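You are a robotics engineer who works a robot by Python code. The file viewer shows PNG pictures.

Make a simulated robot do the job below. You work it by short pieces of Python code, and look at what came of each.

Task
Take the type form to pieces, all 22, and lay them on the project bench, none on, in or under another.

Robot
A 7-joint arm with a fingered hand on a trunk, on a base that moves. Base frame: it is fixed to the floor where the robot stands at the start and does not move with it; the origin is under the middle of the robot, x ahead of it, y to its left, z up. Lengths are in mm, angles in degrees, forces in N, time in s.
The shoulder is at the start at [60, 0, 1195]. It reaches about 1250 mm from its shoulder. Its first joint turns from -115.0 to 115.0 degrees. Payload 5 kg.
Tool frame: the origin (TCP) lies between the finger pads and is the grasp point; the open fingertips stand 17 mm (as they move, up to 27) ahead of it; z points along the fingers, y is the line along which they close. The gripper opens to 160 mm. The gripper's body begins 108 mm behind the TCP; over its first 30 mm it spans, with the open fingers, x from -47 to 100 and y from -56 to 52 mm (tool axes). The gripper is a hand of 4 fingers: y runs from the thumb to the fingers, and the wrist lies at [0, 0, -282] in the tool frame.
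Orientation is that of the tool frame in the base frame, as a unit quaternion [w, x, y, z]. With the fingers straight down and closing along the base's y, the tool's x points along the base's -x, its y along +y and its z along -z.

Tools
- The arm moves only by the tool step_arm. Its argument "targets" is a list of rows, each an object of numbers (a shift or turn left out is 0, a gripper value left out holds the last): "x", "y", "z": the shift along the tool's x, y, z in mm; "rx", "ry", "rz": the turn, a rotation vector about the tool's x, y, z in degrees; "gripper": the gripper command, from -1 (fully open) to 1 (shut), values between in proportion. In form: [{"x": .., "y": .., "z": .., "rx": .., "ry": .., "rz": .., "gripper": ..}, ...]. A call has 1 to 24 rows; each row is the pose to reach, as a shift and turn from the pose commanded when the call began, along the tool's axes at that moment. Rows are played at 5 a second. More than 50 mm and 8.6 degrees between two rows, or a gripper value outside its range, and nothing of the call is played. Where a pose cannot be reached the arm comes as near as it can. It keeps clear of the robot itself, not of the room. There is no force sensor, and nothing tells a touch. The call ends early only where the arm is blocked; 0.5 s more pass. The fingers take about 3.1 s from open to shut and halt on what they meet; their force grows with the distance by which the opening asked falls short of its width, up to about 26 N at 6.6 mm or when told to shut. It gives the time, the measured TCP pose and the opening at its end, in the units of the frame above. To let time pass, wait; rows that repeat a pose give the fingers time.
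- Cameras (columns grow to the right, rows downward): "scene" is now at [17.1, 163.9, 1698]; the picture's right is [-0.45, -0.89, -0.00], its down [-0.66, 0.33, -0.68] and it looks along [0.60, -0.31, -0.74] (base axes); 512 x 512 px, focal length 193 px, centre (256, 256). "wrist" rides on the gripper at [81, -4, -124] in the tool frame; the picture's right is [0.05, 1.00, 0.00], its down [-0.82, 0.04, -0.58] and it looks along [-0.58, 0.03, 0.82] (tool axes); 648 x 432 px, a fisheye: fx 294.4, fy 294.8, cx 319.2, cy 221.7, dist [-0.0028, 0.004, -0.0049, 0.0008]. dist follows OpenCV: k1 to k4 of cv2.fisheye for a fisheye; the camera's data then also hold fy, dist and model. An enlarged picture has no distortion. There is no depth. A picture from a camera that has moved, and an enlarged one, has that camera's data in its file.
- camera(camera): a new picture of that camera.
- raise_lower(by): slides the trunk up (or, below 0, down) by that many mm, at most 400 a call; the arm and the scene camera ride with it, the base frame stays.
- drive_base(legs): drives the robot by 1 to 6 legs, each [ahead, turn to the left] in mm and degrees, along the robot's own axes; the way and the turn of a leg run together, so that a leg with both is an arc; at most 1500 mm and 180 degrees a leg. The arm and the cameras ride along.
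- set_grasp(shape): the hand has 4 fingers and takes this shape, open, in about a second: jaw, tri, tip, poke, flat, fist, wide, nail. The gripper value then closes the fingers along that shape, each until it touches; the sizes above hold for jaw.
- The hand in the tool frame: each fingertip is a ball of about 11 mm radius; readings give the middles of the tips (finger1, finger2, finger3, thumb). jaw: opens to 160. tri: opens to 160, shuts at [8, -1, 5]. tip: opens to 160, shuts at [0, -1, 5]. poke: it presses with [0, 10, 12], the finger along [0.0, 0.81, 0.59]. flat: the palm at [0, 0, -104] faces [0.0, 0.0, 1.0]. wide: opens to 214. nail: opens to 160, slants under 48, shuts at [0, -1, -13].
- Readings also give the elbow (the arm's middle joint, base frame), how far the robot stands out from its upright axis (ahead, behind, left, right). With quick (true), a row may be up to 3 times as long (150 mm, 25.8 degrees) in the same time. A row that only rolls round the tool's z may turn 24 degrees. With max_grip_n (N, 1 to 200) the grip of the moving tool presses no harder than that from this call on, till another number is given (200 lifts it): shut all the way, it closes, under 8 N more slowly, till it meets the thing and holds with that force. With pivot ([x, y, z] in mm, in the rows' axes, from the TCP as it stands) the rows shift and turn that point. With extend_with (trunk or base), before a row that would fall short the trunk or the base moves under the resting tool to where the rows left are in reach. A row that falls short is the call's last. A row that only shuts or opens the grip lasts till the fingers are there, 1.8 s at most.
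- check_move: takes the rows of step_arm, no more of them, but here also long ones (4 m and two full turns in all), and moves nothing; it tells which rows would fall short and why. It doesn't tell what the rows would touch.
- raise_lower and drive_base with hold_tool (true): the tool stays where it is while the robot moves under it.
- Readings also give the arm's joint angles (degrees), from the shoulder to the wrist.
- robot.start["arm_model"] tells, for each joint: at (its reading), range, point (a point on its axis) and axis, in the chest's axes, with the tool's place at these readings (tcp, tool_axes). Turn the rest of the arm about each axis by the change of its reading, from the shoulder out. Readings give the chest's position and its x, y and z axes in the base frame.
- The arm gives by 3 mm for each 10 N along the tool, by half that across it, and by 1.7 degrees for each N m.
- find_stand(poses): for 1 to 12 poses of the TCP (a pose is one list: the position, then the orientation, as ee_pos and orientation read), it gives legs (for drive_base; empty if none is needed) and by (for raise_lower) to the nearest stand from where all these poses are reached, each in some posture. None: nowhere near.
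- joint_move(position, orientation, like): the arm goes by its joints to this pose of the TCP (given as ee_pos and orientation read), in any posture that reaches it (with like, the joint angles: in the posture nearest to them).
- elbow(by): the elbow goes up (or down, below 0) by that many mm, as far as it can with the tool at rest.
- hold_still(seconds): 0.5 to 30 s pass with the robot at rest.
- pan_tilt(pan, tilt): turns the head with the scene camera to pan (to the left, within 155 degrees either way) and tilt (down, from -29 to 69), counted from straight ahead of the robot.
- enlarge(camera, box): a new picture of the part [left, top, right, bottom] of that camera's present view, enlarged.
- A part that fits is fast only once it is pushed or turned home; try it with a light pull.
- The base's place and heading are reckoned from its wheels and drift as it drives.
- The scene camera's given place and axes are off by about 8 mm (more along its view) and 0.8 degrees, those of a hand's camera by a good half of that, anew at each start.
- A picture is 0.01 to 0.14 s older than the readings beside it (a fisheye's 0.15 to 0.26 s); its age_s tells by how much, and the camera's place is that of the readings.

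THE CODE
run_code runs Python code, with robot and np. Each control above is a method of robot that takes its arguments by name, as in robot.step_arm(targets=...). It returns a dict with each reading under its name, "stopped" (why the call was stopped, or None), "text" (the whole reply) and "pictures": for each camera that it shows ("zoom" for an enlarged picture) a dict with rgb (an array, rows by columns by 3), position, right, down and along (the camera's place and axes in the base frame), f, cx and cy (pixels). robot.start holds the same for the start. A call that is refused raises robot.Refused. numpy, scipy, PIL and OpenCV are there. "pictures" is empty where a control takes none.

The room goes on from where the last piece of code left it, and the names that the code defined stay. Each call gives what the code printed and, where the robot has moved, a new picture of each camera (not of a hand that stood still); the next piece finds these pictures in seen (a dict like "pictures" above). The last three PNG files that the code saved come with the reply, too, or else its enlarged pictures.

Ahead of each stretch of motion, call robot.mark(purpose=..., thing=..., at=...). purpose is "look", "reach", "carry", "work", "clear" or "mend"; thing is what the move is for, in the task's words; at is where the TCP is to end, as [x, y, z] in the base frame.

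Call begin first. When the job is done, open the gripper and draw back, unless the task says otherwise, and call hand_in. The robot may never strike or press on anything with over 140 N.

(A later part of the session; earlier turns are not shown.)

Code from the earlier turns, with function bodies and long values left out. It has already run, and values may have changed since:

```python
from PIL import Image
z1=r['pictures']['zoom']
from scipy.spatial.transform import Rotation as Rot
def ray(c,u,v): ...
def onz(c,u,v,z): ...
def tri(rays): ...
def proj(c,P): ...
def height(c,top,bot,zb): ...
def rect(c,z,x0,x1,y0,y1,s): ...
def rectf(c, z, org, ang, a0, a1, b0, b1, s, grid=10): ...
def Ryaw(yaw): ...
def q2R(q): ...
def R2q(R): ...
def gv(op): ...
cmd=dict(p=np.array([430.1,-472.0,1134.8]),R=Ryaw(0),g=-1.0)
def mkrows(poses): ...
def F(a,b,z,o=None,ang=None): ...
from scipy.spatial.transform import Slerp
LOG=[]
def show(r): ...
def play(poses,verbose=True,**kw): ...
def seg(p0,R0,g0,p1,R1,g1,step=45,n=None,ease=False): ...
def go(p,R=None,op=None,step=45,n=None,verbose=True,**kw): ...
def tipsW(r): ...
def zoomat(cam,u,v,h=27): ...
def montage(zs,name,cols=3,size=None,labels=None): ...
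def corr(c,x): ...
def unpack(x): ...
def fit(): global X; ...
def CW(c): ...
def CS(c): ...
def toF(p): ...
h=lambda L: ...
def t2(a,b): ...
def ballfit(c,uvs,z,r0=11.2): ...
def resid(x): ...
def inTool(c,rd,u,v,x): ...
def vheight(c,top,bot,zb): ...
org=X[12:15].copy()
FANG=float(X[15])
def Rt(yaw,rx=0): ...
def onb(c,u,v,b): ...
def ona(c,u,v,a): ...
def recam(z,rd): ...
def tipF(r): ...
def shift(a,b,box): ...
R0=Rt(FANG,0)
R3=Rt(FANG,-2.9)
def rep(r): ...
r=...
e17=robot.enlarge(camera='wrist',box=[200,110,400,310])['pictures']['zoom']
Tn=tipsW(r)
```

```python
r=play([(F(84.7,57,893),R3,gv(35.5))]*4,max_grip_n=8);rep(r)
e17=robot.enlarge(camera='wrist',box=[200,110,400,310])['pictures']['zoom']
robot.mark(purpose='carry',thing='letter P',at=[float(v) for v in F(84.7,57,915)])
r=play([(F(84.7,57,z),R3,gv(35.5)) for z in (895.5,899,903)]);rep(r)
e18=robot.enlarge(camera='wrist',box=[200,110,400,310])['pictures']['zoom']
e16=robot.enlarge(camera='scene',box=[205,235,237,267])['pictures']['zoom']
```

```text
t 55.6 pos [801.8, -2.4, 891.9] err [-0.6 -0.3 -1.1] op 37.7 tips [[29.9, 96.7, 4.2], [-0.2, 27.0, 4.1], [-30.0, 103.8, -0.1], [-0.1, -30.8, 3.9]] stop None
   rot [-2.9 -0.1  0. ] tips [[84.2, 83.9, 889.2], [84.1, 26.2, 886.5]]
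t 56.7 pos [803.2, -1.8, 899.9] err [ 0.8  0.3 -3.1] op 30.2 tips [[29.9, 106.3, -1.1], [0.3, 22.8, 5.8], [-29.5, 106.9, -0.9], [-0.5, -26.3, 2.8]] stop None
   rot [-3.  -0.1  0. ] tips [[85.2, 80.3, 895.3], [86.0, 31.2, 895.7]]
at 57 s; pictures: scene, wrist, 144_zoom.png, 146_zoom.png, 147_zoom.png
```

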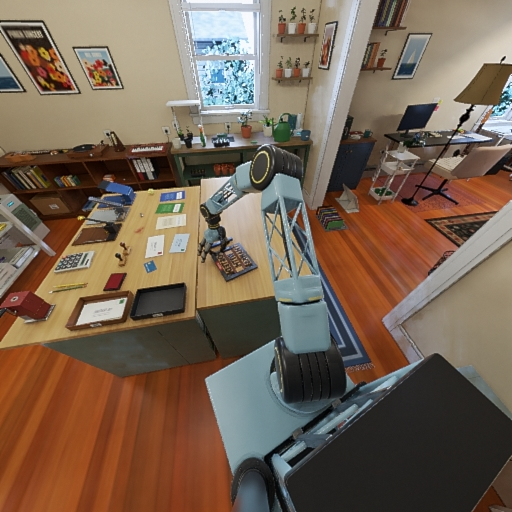

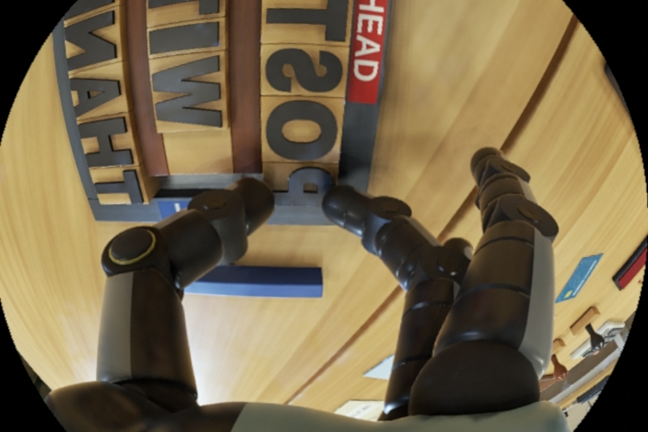

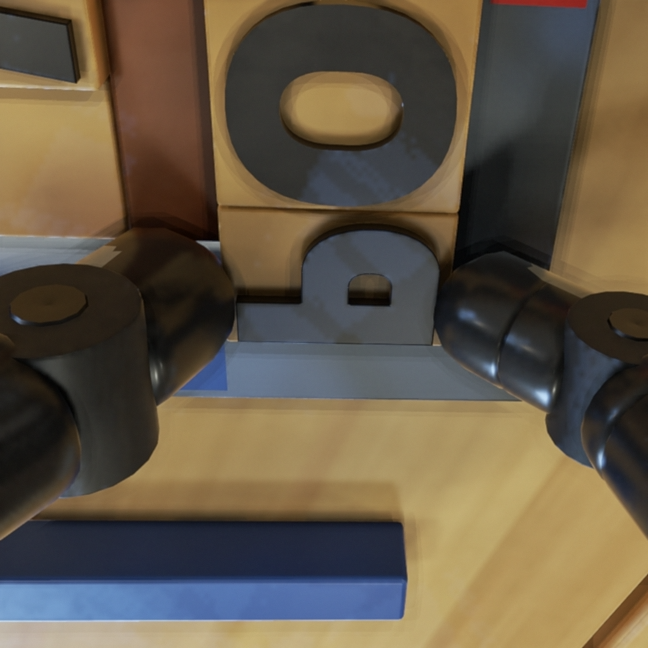

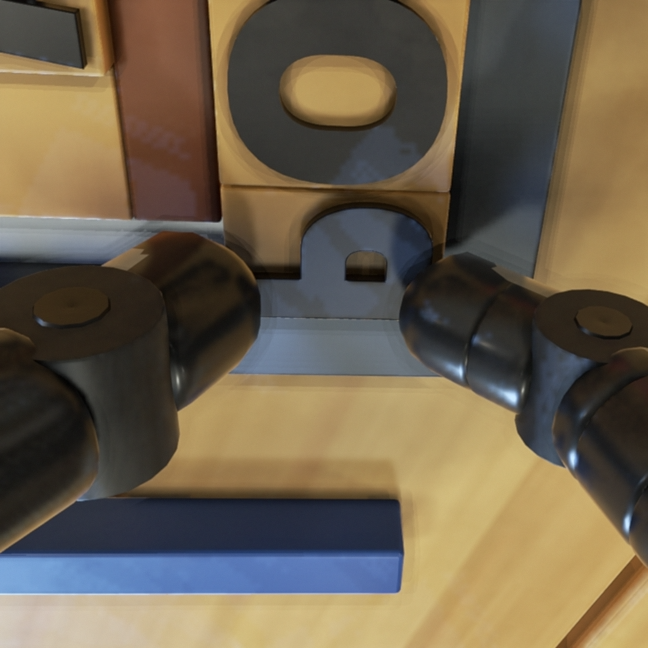

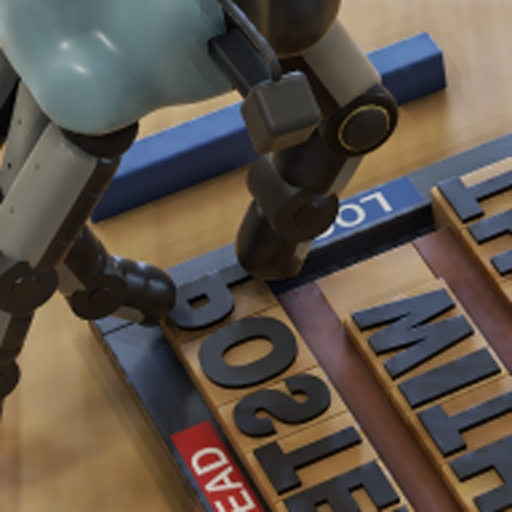

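```python
robot.mark(purpose='mend',thing='letter P',at=[float(v) for v in F(81,56.5,905)])
r=play([(F(83,56.5,910),R0,gv(45)),(F(81,56.5,920),R0,gv(55))])
r=robot.set_grasp(shape='nail');cmd['g']=-1.0
ps=[(F(81,56.5,z),R0,gv(32)) for z in [920]*11+[916,910,904,900,900,900]]
r=play(ps);rep(r)
r=robot.hold_still(seconds=0.5);show(r);V5=r
n1=robot.enlarge(camera='wrist',box=[220,140,380,300])['pictures']['zoom']
Image.fromarray(n1['rgb']).resize((1296,1296),Image.LANCZOS).save('a.png')
n2=robot.enlarge(camera='scene',box=[206,236,230,260])['pictures']['zoom']
Image.fromarray(n2['rgb']).resize((1024,1024),Image.LANCZOS).save('b.png')
```

```text
t 57.7 pos [799.0, -4.0, 918.5] err [ 0.2 -1.2 -1.5] op 53.2 tips [[30.1, 125.3, -15.0], [-0.2, 37.0, 5.5], [-29.9, 124.6, -14.5], [-0.4, -39.0, 3.9]] stop None
t 64.5 pos [798.5, -3.7, 897.8] err [-0.3 -0.9 -2.2] op 31.6 tips [[29.6, 122.1, -12.4], [-0.3, 26.1, -12.3], [-29.9, 124.6, -14.5], [-0.1, -29.4, -14.2]] stop None
   rot [0.1 0.3 0. ] tips [[81.1, 81.7, 910.0], [80.9, 26.2, 912.1]]
t 65.0 pos [798.5, -3.8, 897.8] err [-0.3 -1.  -2.2] op 31.6 tips [[29.6, 122.1, -12.4], [-0.3, 26.1, -12.3], [-29.9, 124.6, -14.5], [-0.1, -29.4, -14.2]] stop None
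at 65 s; pictures: scene, wrist, a.png, b.png
```

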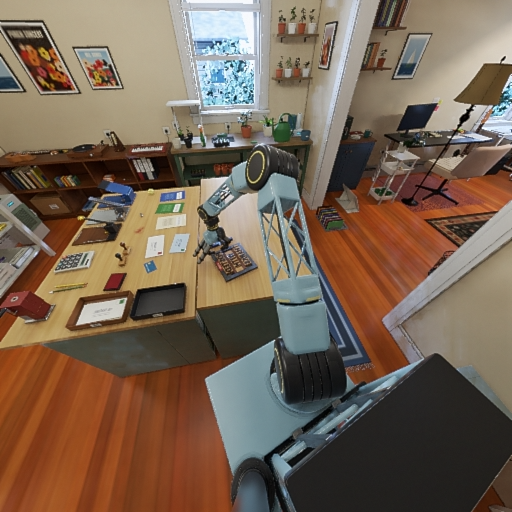

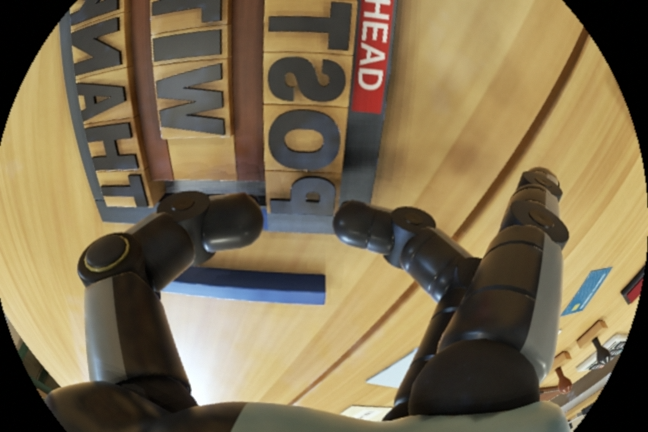

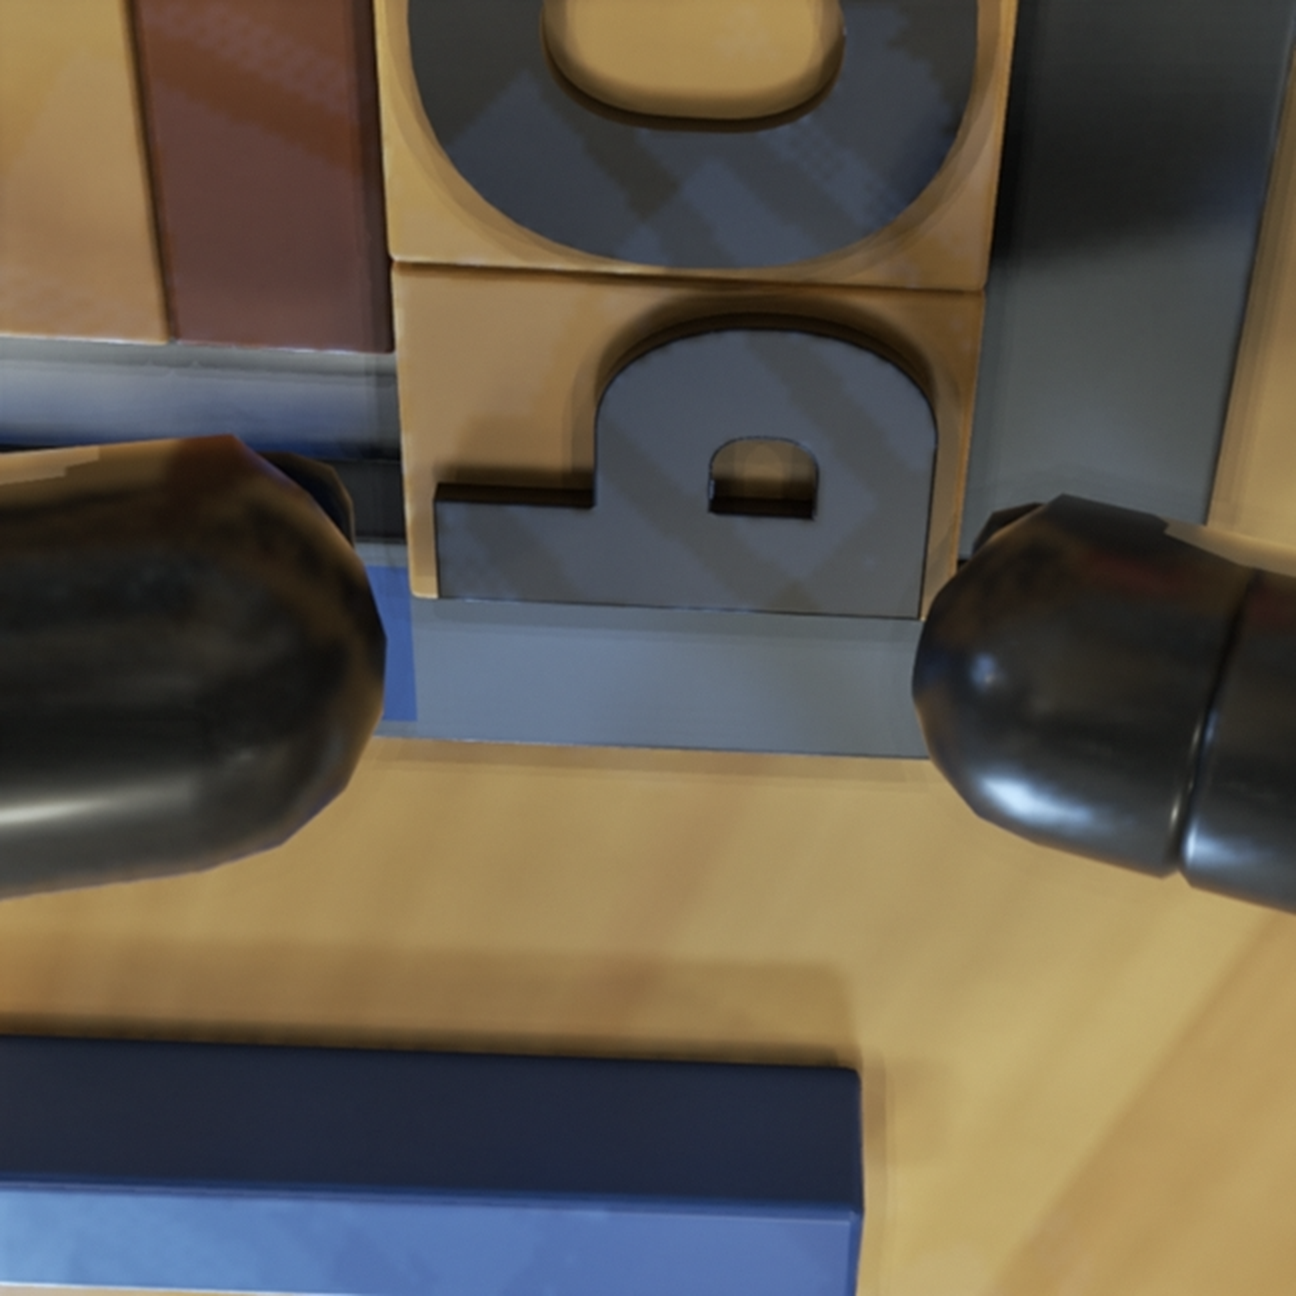

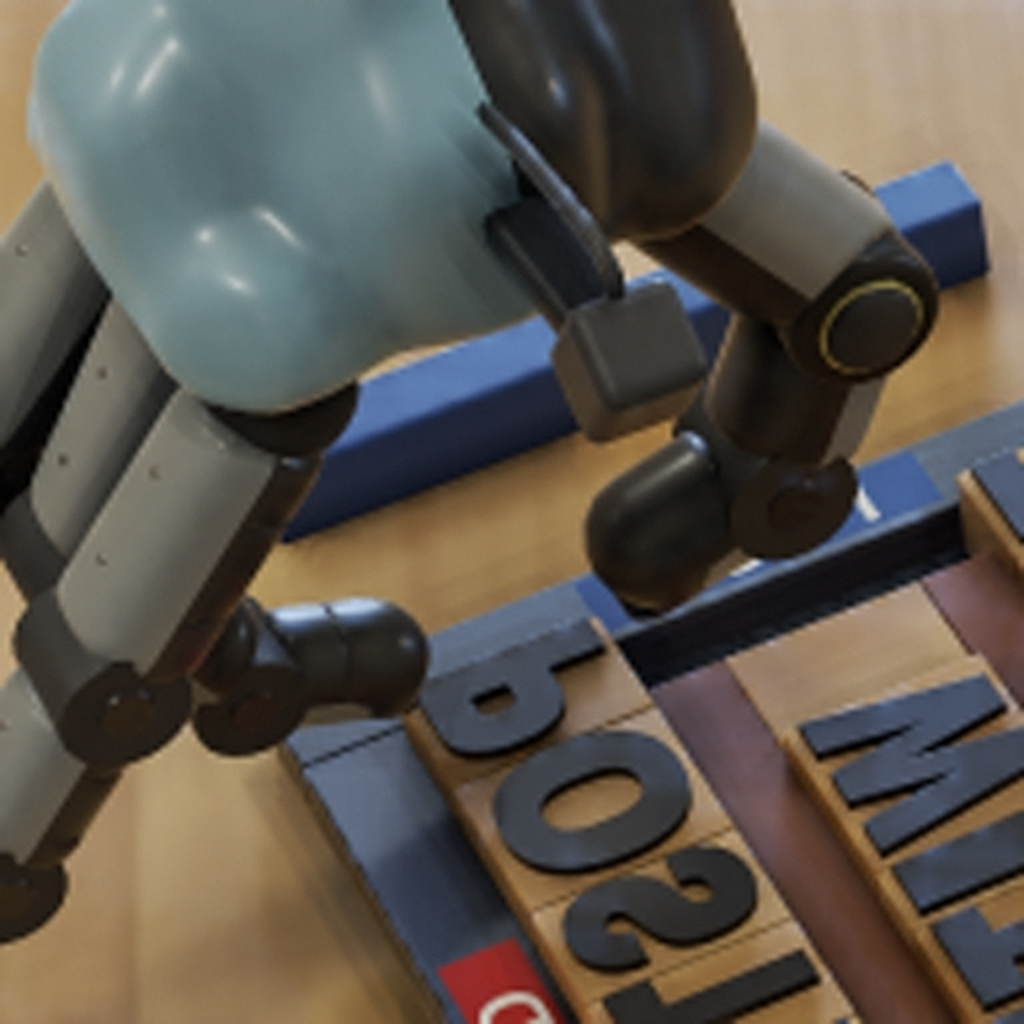

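```python
def inToolz(c,rd,u,v,z):
    R=q2R(rd['orientation']);o,d=ray(c,u,v)
    o=R.inv().apply(o-np.array(rd['ee_pos']));d=R.inv().apply(d)
    return o+d*(z-o[2])/d[2]
c=CW(n1)
for z in (-4,-2,0,2):
    print(z,'thumb',[inToolz(c,V5,u/2,v/2,z).round(1).tolist() for u,v in ((290,452),(335,468),(352,500),(355,545))],'finger',[inToolz(c,V5,u/2,v/2,z).round(1).tolist() for u,v in ((1040,503),(995,512),(972,550))])
Tn=tipsW(V5)
print(tipF(V5))
print(ballfit(c,h([(386,650),(372,590),(345,535),(380,710),(345,785),(285,840)]),Tn[3][2],12.5))
print(ballfit(c,h([(912,685),(925,620),(960,565),(1010,522),(935,755),(975,812)]),Tn[1][2],11))
W5=seen['wrist']
print('DIP',inTool(CW(W5),V5,415,217,13),inTool(CW(W5),V5,182,205,14.5))
print('P',[toF(onz(c,u/2,v/2,883)).round(1).tolist() for u,v in ((393,264),(985,292),(412,596))],toF(V5['ee_pos']))
```

```text
-4 thumb [[10.0, -23.3, -4.0], [9.1, -20.6, -4.0], [6.8, -19.7, -4.0], [3.4, -19.8, -4.0]] finger [[9.1, 23.0, -4.0], [8.3, 20.3, -4.0], [5.4, 19.2, -4.0]]
-2 thumb [[8.8, -23.8, -2.0], [7.8, -21.1, -2.0], [5.5, -20.2, -2.0], [2.1, -20.2, -2.0]] finger [[7.9, 23.3, -2.0], [7.1, 20.6, -2.0], [4.1, 19.4, -2.0]]
0 thumb [[7.6, -24.3, -0.0], [6.6, -21.5, 0.0], [4.2, -20.6, 0.0], [0.8, -20.6, -0.0]] finger [[6.7, 23.6, 0.0], [5.8, 20.8, 0.0], [2.8, 19.6, 0.0]]
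2 thumb [[6.4, -24.8, 2.0], [5.4, -22.0, 2.0], [3.0, -21.0, 2.0], [-0.5, -21.0, 2.0]] finger [[5.4, 23.9, 2.0], [4.6, 21.1, 2.0], [1.5, 19.9, 2.0]]
[[81.0, 81.6, 910.0], [80.9, 26.1, 912.1]]
(array([ 79.5,  26.3, 912.1]), np.float64(12.7), np.float64(0.01))
(array([ 78.9,  82. , 910. ]), np.float64(10.8), np.float64(0.04))
DIP [ 13.   50.6 -20.4] [ 14.5 -51.7 -22. ]
P [[66.9, 35.7, 883.0], [66.6, 75.7, 883.0], [93.9, 35.7, 883.0]] [ 80.7  55.5 897.8]
at 65 s; pictures: none, as the robot has not moved
```

```python
r=play([(F(82,57,z),R0,gv(37.5)) for z in (896,890,885,882,882)]);rep(r)
n1=robot.enlarge(camera='wrist',box=[220,140,380,300])['pictures']['zoom']
r=play([(F(82,57,882),R0,1.0)],max_grip_n=5);rep(r)
n2=robot.enlarge(camera='wrist',box=[220,140,380,300])['pictures']['zoom']
n3=robot.enlarge(camera='scene',box=[206,238,230,262])['pictures']['zoom']
```

```text
t 66.2 pos [800.3, -2.8, 879.2] err [ 0.5 -0.6 -2.8] op 35.5 tips [[29.6, 122.1, -12.4], [-0.1, 29.4, -11.9], [-29.9, 124.6, -14.5], [-0.6, -31.2, -13.7]] stop None
   rot [0.1 0.3 0. ] tips [[82.7, 85.8, 891.0], [83.2, 25.2, 893.0]]
t 67.4 pos [799.3, -2.0, 880.9] err [-0.5  0.2 -1.1] op 32.1 tips [[29.7, 113.0, -4.9], [0.3, 26.4, -11.7], [-29.6, 114.1, -5.5], [-0.3, -29.4, -14.5]] stop None
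   rot [-0.   0.3  0. ] tips [[81.3, 83.7, 892.6], [81.9, 27.9, 895.4]]
at 67 s; pictures: scene, wrist, 157_zoom.png, 159_zoom.png, 160_zoom.png
```

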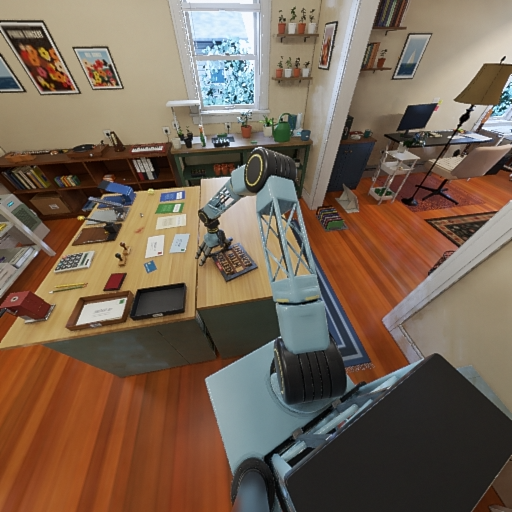

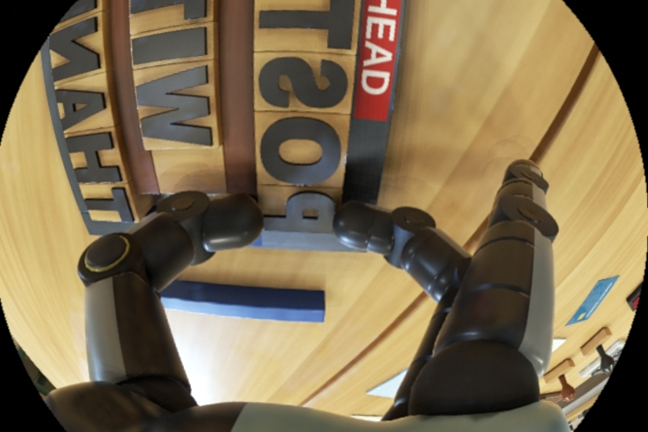

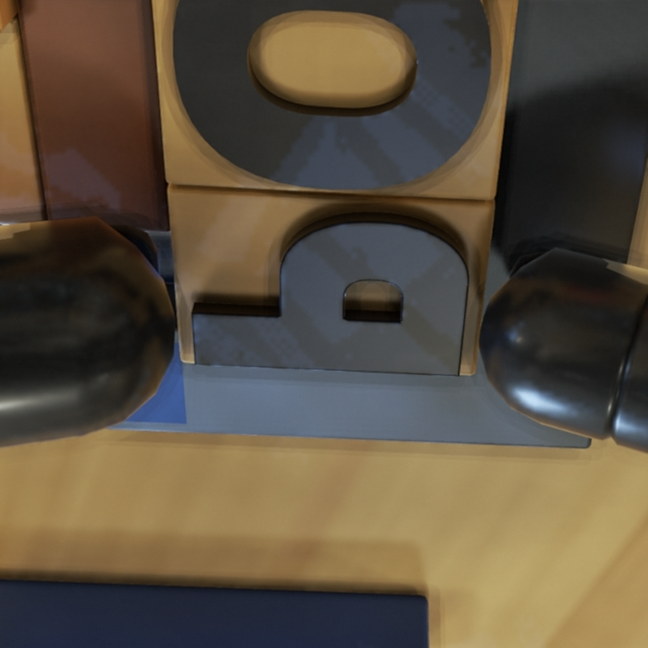

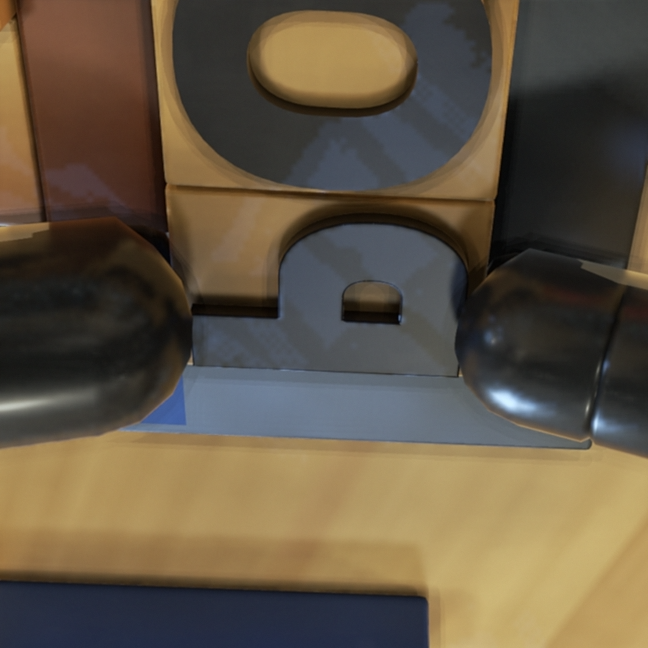

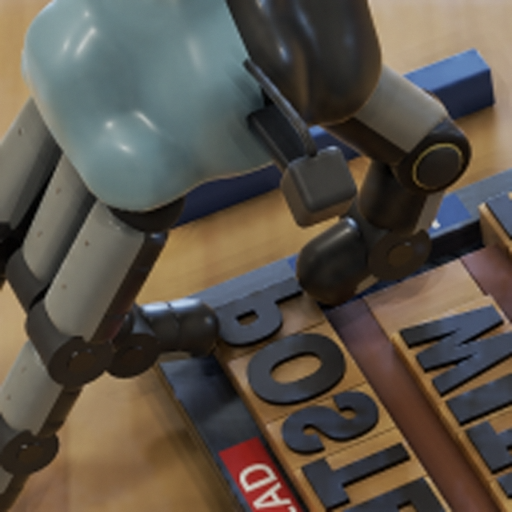

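```python
robot.mark(purpose='carry',thing='letter P',at=[float(v) for v in F(82,57,910)])
r=play([(F(82,57,z),R0,1.0) for z in (885,890,897,904,910)]);rep(r)
n2=robot.enlarge(camera='wrist',box=[220,140,380,300])['pictures']['zoom']
n3=robot.enlarge(camera='scene',box=[204,234,234,264])['pictures']['zoom']
```

```text
t 68.8 pos [800.4, -2.6, 908.3] err [ 0.6 -0.4 -1.7] op 31.7 tips [[29.4, 99.9, 1.9], [0.3, 26.4, -11.7], [-30.1, 106.0, 0.9], [-0.3, -29.4, -14.5]] stop None
   rot [0.1 0.2 0. ] tips [[82.4, 83.0, 920.0], [83.0, 27.2, 922.9]]
at 69 s; pictures: scene, wrist, 163_zoom.png, 164_zoom.png
```

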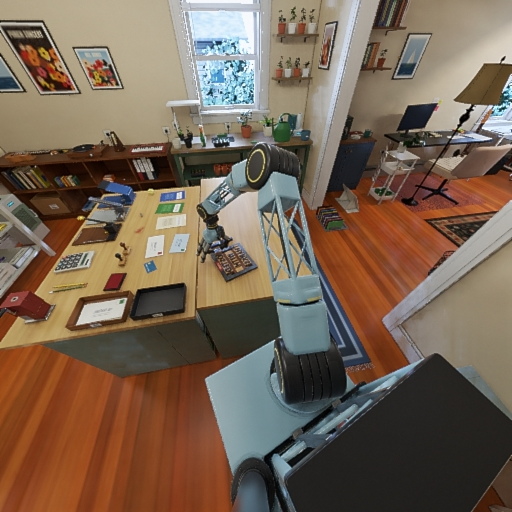

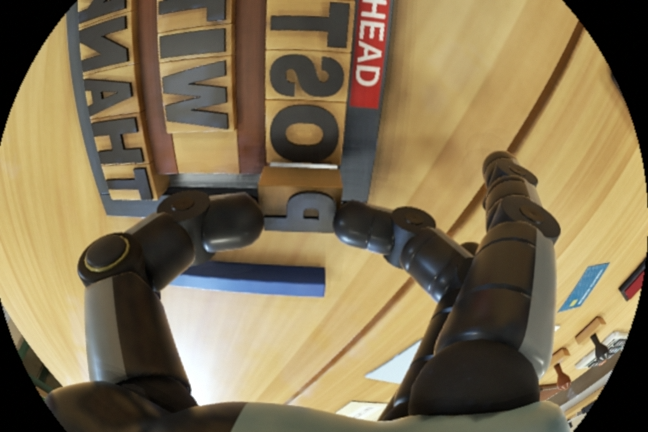

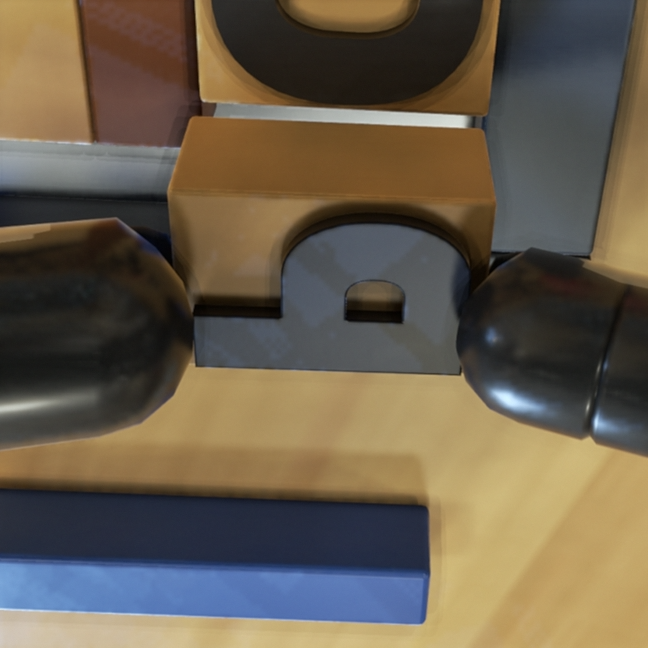

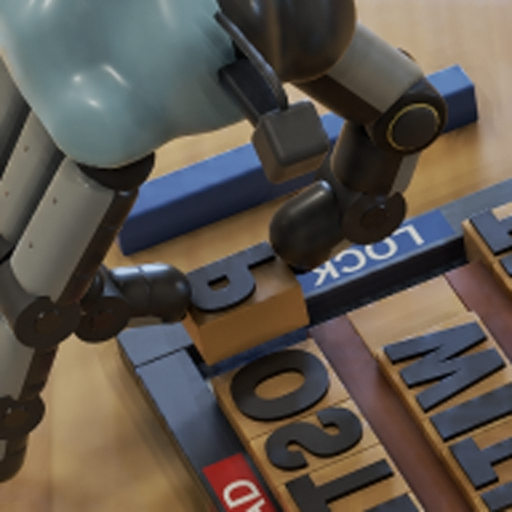

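```python
def lateral(p0,p1,R0_,R1_,g0,g1,z0,zm,z1,vmax=46):
    # eased level travel with a low arch, ends at z1 over p1
    D=np.linalg.norm((p1-p0)[:2]);ang=np.degrees((R0_.inv()*R1_).magnitude())
    for n in range(3,40):
        w=np.minimum(1,np.minimum(np.arange(1,n+1),np.arange(n,0,-1))/2.6)
        st=w/w.sum()
        if st.max()*D<=vmax and st.max()*ang<=8: break
    s=np.cumsum(st);sl=Slerp([0,1],Rot.concatenate([R0_,R1_]));out=[]
    for i,t in enumerate(s):
        t=min(t,1.);u=(i+1)/n
        z=z0+(z1-z0)*u+(zm-(z0+z1)/2)*min(1,1.6*np.sin(np.pi*u))
        p=p0+(p1-p0)*t;out.append((np.array([p[0],p[1],z]),sl(t),g0+(g1-g0)*t))
    return out
PLACED={}
def carry(name,a,b,zpl,op=38.5,lift=True):
    R=cmd['R'];p0=cmd['p'].copy();p1=F(a,b,zpl);ps=[]
    robot.mark(purpose='carry',thing=name,at=[float(v) for v in p1])
    ps+=lateral(p0,p1,R,R,1.,1.,p0[2],max(p0[2],912)+6,zpl+29)
    ps+=[(F(a,b,zpl+dz),R,1.) for dz in (17,7,2,0)]
    r=play(ps)
    PLACED[name]=(a,b)
    return r
def release(name,op=38.5):
    p=cmd['p'].copy();R=cmd['R']
    robot.mark(purpose='clear',thing=name,at=[float(p[0]),float(p[1]),float(p[2]+28)])
    return play([(p,R,gv(op))]*2)
print(robot.check_move(targets=mkrows([(F(a,b,877),R0,0) for a,b in ((130,-340),(-130,-340),(150,-255),(-250,-255),(-218,-125),(-205,-40))]))['text'])
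print([toF(onz(CS(z1),u,v,859)).round().tolist() for u,v in ((119,380),(430,330),(296,36),(130,50))])
r=carry('letter P',125,-340,877.8);rep(r)
n2=robot.enlarge(camera='wrist',box=[200,110,400,310])['pictures']['zoom']
```

```text
every row is in reach
fingertips at the last pose, as now bent (base frame): [[483.0, -15.0, 874.0], [517.0, -88.0, 888.0], [543.0, -7.0, 875.0], [519.0, -143.0, 890.0]]
[[-176.0, 283.0, 859.0], [-388.0, -293.0, 859.0], [871.0, -772.0, 859.0], [1084.0, -183.0, 859.0]]
t 72.0 pos [863.0, -396.3, 876.8] err [ 0.4  0.3 -1. ] op 31.8 tips [[30.0, 99.5, 1.8], [0.3, 26.4, -11.7], [-30.5, 101.9, 1.5], [-0.3, -29.4, -14.5]] stop None
   rot [-0.   0.3  0. ] tips [[125.2, -313.3, 888.5], [125.8, -369.1, 891.3]]
at 72 s; pictures: scene, wrist, 168_zoom.png
```

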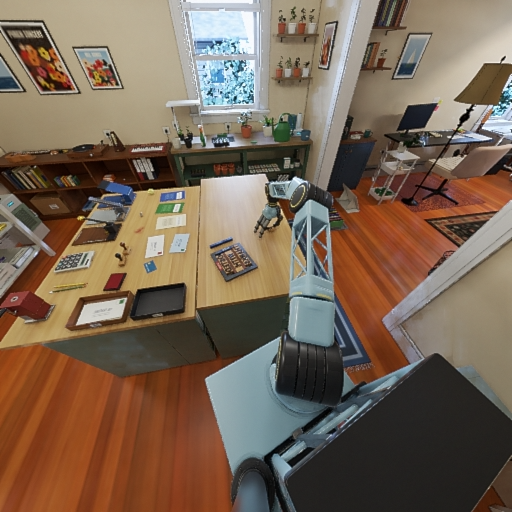

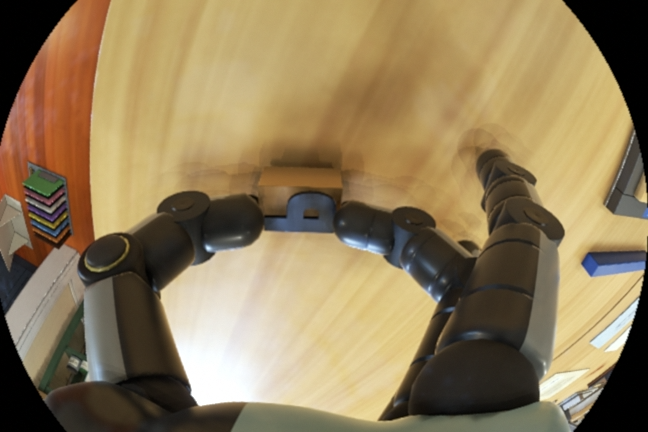

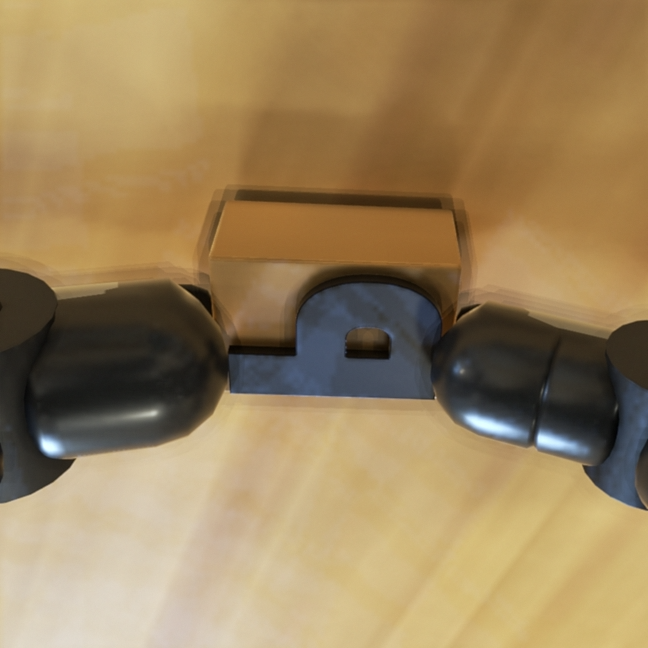

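```python
AB=1.6  # tips read this much farther along the form than they are
def approach(name,a,b,z,rx=0,op=38.5,zh=905):
    R=Rt(FANG,rx);p0=cmd['p'].copy();p1=F(a+AB,b,z)
    robot.mark(purpose='reach',thing=name,at=[float(v) for v in p1])
    ps=[(p0+np.array([0,0,dz]),cmd['R'],cmd['g']) for dz in (8,22)]
    ps+=lateral(ps[-1][0],p1,cmd['R'],R,cmd['g'],gv(op),ps[-1][0][2],zh+7,zh-3)
    ps+=[(F(a+AB,b,zz),R,gv(op)) for zz in (z+11,z+4,z,z)]
    r=play(ps);rep(r);return r
def wz(): return robot.enlarge(camera='wrist',box=[200,110,400,310])['pictures']['zoom']
r=release('letter P')
n1=wz()
r=approach('letter O',58,56.8,882)
n2=wz()
```

```text
t 73.7 pos [863.3, -396.4, 876.6] err [ 0.7  0.2 -1.2] op 37.9 tips [[29.6, 125.3, -15.3], [-0.2, 29.4, -11.8], [-30.2, 124.3, -15.4], [-0.2, -32.4, -14.1]] stop None
t 77.3 pos [776.4, -3.8, 879.9] err [-1.  -0.2 -2.1] op 38.0 tips [[29.6, 125.3, -15.3], [-0.6, 30.3, -12.5], [-29.9, 124.7, -15.1], [-0.2, -32.4, -14.1]] stop None
   rot [0.1 0.3 0. ] tips [[59.3, 86.9, 892.3], [58.9, 24.2, 894.1]]
at 77 s; pictures: scene, wrist, 171_zoom.png, 173_zoom.png
```

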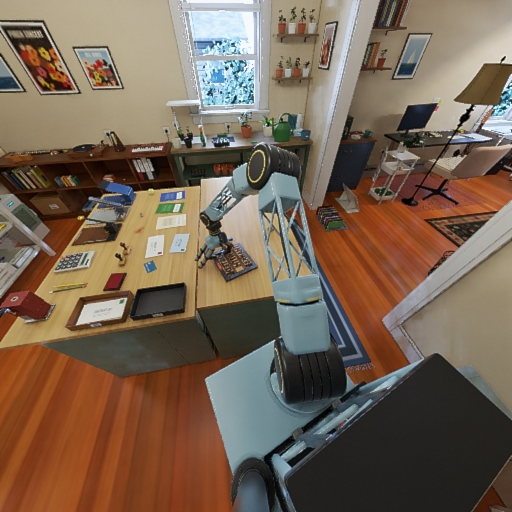

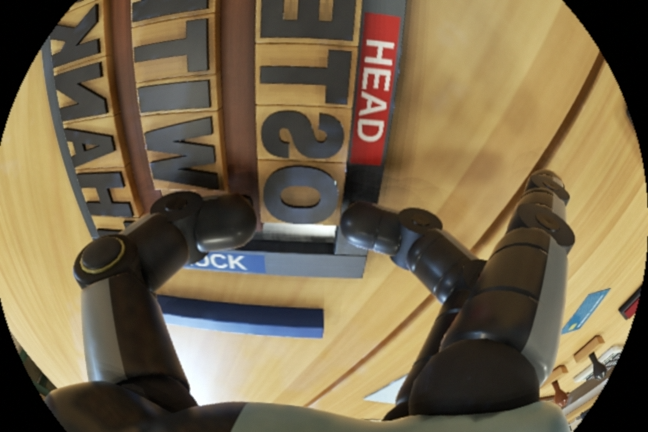

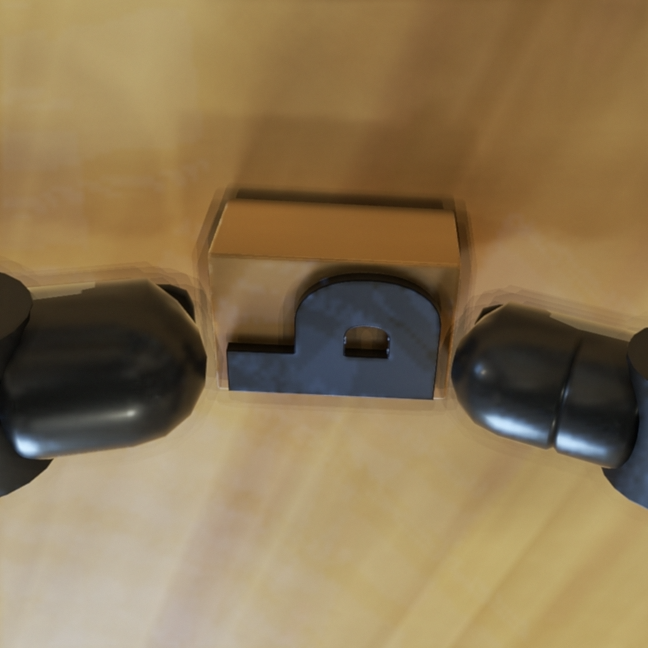

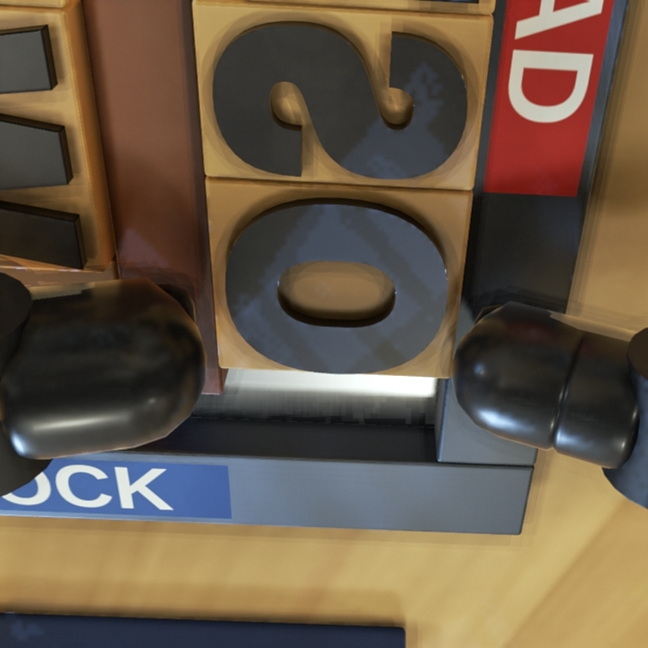

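```python
def grip_lift(name,lo=28,hi=35,zt=909):
    p=cmd['p'].copy();R=cmd['R']
    r=play([(p,R,1.0)],max_grip_n=5)
    if not lo<=r['opening']<=hi: raise RuntimeError('grip width off')
    robot.mark(purpose='carry',thing=name,at=[float(p[0]),float(p[1]),float(zt)])
    r=play([(np.array([p[0],p[1],z]),R,1.0) for z in (p[2]+3,p[2]+10,p[2]+19,zt)])
    d=r['fingertips'][1][1]-r['fingertips'][3][1]
    if not (lo<=r['opening']<=hi and d>lo+22): raise RuntimeError('lost it')
    return r
r=grip_lift('letter O');n1=wz()
r=carry('letter O',84,-340,877.8);n2=wz()
```

```text
t 78.5 pos [776.5, -3.3, 880.2] err [-0.9  0.3 -1.8] op 30.8 tips [[29.4, 113.5, -6.5], [-0.2, 25.2, -12.3], [-30.1, 114.9, -7.0], [0.2, -28.3, -14.4]] stop None
t 79.7 pos [776.4, -4.1, 908.2] err [-1.  -0.5 -0.8] op 30.9 tips [[30.5, 100.4, 1.5], [-0.2, 25.2, -12.3], [-29.9, 99.9, 2.1], [0.2, -28.3, -14.4]] stop None
t 83.0 pos [821.9, -399.5, 876.4] err [ 0.3 -0.9 -1.4] op 30.9 tips [[30.3, 101.5, 1.9], [-0.2, 25.2, -12.3], [-29.9, 99.9, 2.1], [0.2, -28.3, -14.4]] stop None
at 83 s; pictures: scene, wrist, 177_zoom.png, 179_zoom.png
```

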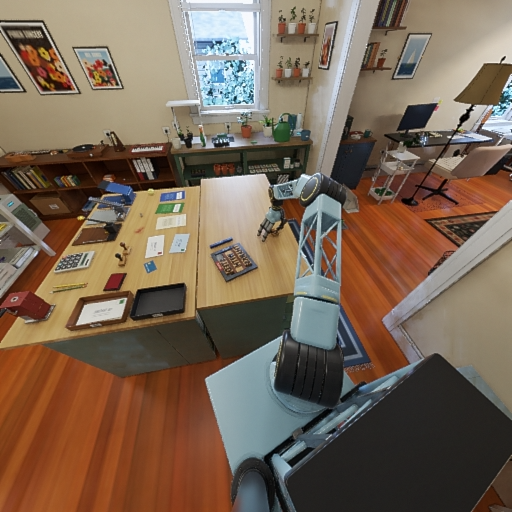

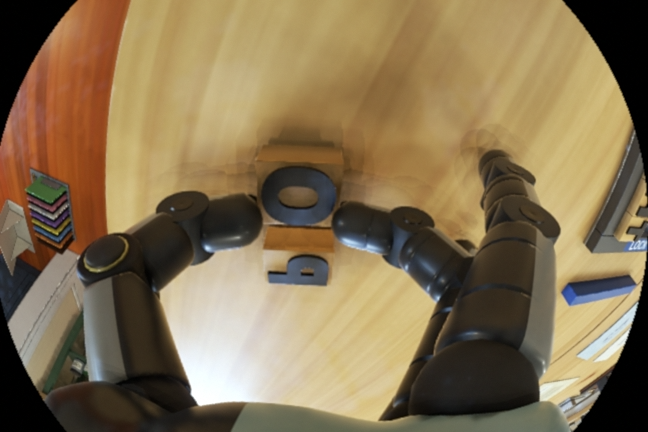

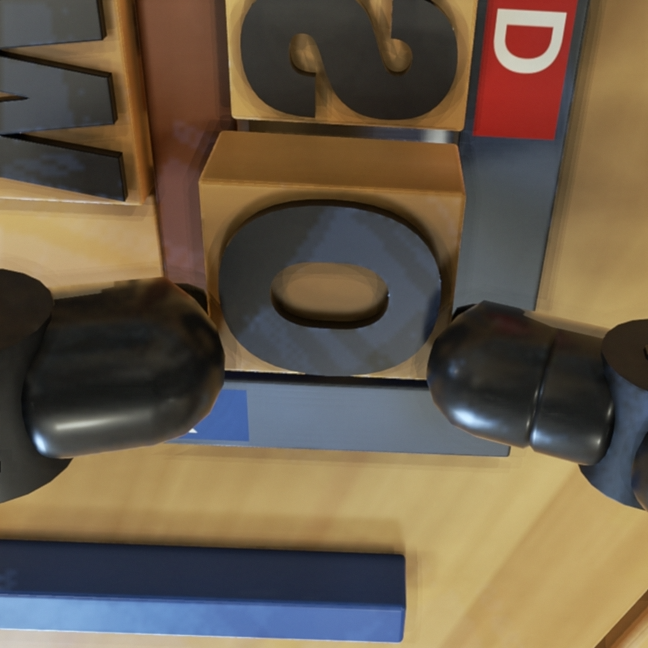

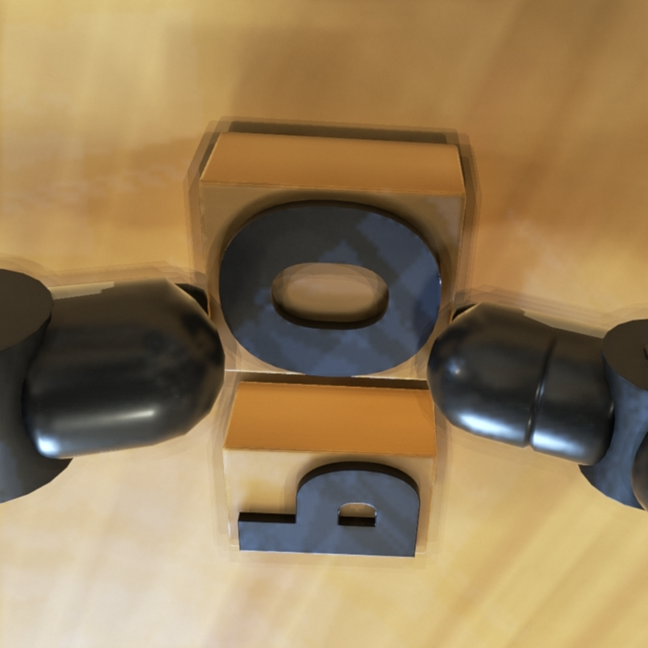

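```python
def formview(nm='a.png',z=883):
    e=robot.enlarge(camera='scene',box=[205,235,265,295])['pictures']['zoom']
    rectf(CS(e),z,org,FANG,-120,120,-105,105,4).save(nm)
formview()
LET={'S of POSTED':(31.5,6.1,56.8),'T of POSTED':(6.1,-20.3,56.8),'E':(-20.3,-44.5,56.8),'D':(-44.5,-78,56.8),
 'T of THANKS':(93.3,66.7,-56.2),'H of THANKS':(66.7,34.5,-56.2),'A':(34.5,6.4,-56.2),'N':(6.4,-23.8,-56.2),'K':(-23.8,-53.3,-56.2),'S of THANKS':(-53.3,-79,-56.2),
 'W':(50,9.8,0.4),'I':(9.8,-6.7,0.4),'T of WITH':(-6.7,-33,0.4),'H of WITH':(-33,-65,0.4)}
CUR={-340:40.,-255:140.}
def slot(n,ag,col):
    hi,lo,_=LET[n];a=CUR[col]-(hi-ag)+AB;CUR[col]-=(hi-lo)+16;return a
r=release('letter O')
r=approach('letter D',-71,56.8,882)
n2=wz();Image.fromarray(n2['rgb']).save('b.png')
```

```text
t 84.8 pos [822.0, -399.4, 876.3] err [ 0.4 -0.8 -1.5] op 37.8 tips [[30.2, 123.6, -13.7], [0.2, 29.7, -10.3], [-29.8, 124.0, -14.2], [-0.5, -32.0, -13.6]] stop None
t 88.6 pos [648.4, -10.6, 881.9] err [-0.2 -0.6 -0.1] op 38.4 tips [[30.5, 122.9, -12.6], [0.2, 29.7, -10.3], [-31.1, 123.6, -14.6], [-0.5, -32.0, -13.6]] stop None
   rot [0.2 0.2 0. ] tips [[-69.7, 86.0, 892.1], [-69.0, 24.3, 895.6]]
at 89 s; pictures: scene, wrist, a.png, b.png
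```

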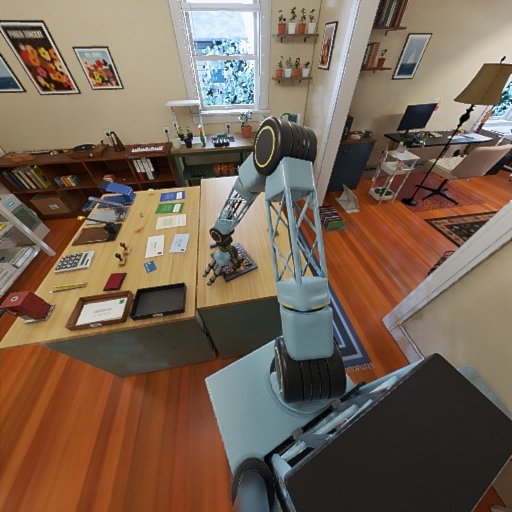

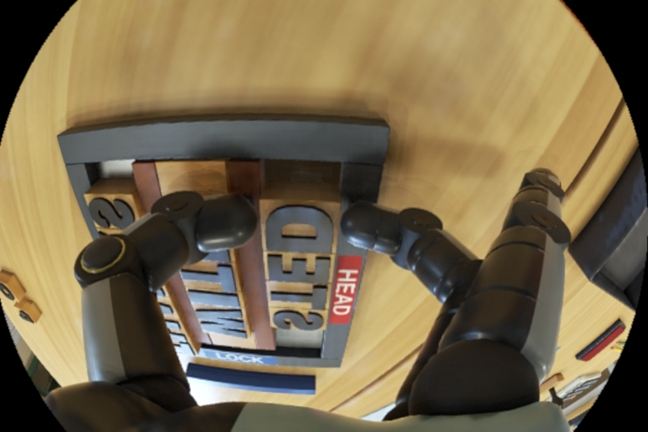

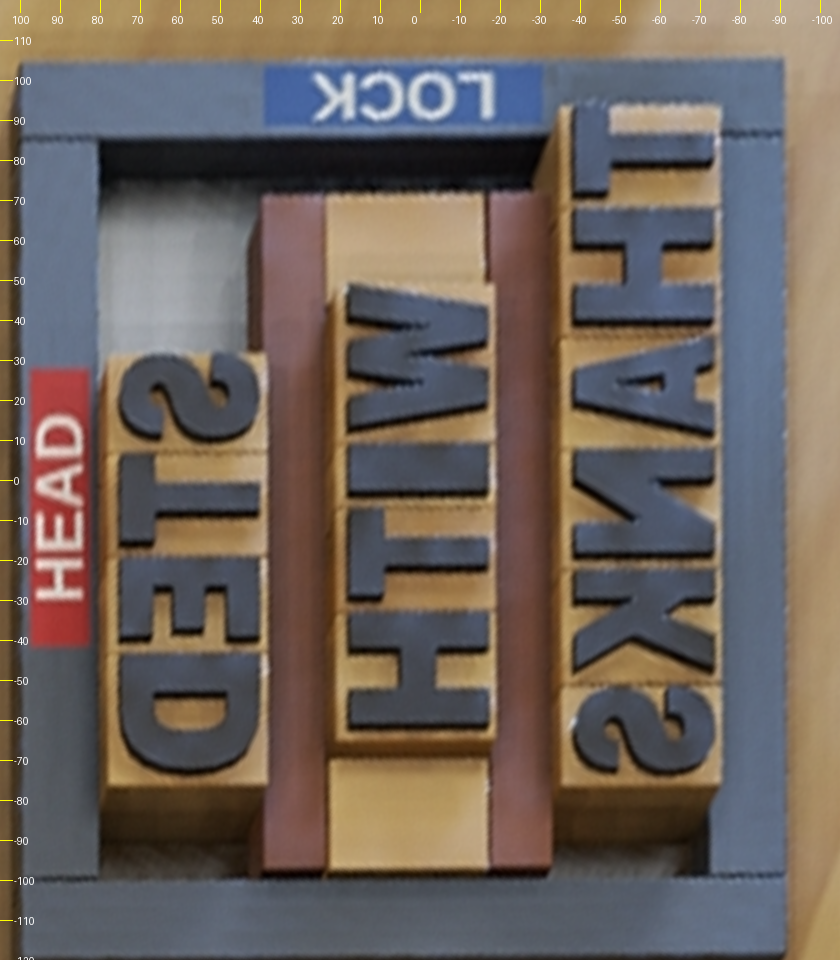

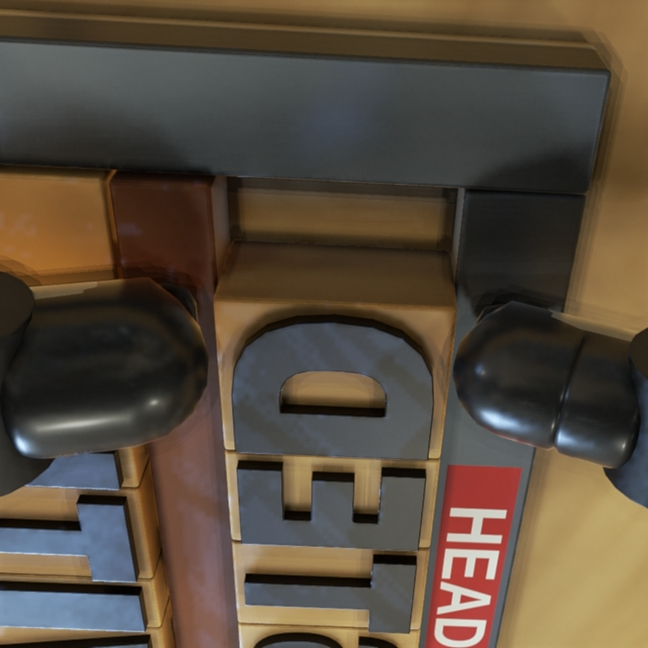

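```python
def toolray(u,v):
    c=CW(n2);R=q2R(LOG[-1][1]['orientation']);o,d=ray(c,u,v)
    return R.inv().apply(o-np.array(LOG[-1][1]['ee_pos'])),R.inv().apply(d)
def depth(pairs,w=40.2):
    out=[]
    for A,B in pairs:
        (o,d1),(o,d2)=toolray(*A),toolray(*B)
        k_=w/np.linalg.norm(d1/d1[2]-d2/d2[2]);m=o+k_*(d1/d1[2]+d2/d2[2])/2
        out.append(m.round(1).tolist())
    return out
print('O',depth([((205,178),(474,190)),((218,369),(449,378))]))
print('D',depth([((216,296),(455,306)),((224,450),(440,459)),((232,542),(431,549))]))
print(toF(n2['position']))
```

```text
O [[27.9, 0.0, -1.4], [-7.8, -0.4, -1.0]]
D [[5.1, -0.4, 2.1], [-26.2, -0.3, -1.5], [-50.3, -0.1, -2.0]]
[-151.2   51.9 1005.6]
at 89 s; pictures: none, as the robot has not moved
```

```python
r=grip_lift('letter D');n1=wz()
r=carry('letter D',slot('D',-71,-340),-340,877.8);n2=wz()
```

```text
t 89.8 pos [648.7, -10.7, 881.0] err [ 0.1 -0.7 -1. ] op 32.2 tips [[30.1, 114.0, -5.7], [-0.6, 25.6, -12.4], [-29.5, 114.7, -7.4], [-0.6, -29.4, -14.1]] stop None
t 91.1 pos [649.1, -10.0, 907.8] err [ 0.5  0.  -1.2] op 30.8 tips [[30.2, 113.1, -5.3], [-0.5, 26.3, -11.4], [-29.9, 111.0, -3.7], [-0.6, -29.4, -14.1]] stop None
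t 94.6 pos [753.4, -402.2, 876.6] err [ 0.6 -0.1 -1.2] op 30.6 tips [[30.0, 110.5, -4.0], [0.1, 25.6, -12.3], [-29.9, 111.0, -3.7], [0.4, -29.5, -12.9]] stop None
at 95 s; pictures: scene, wrist, 188_zoom.png, 190_zoom.png
```

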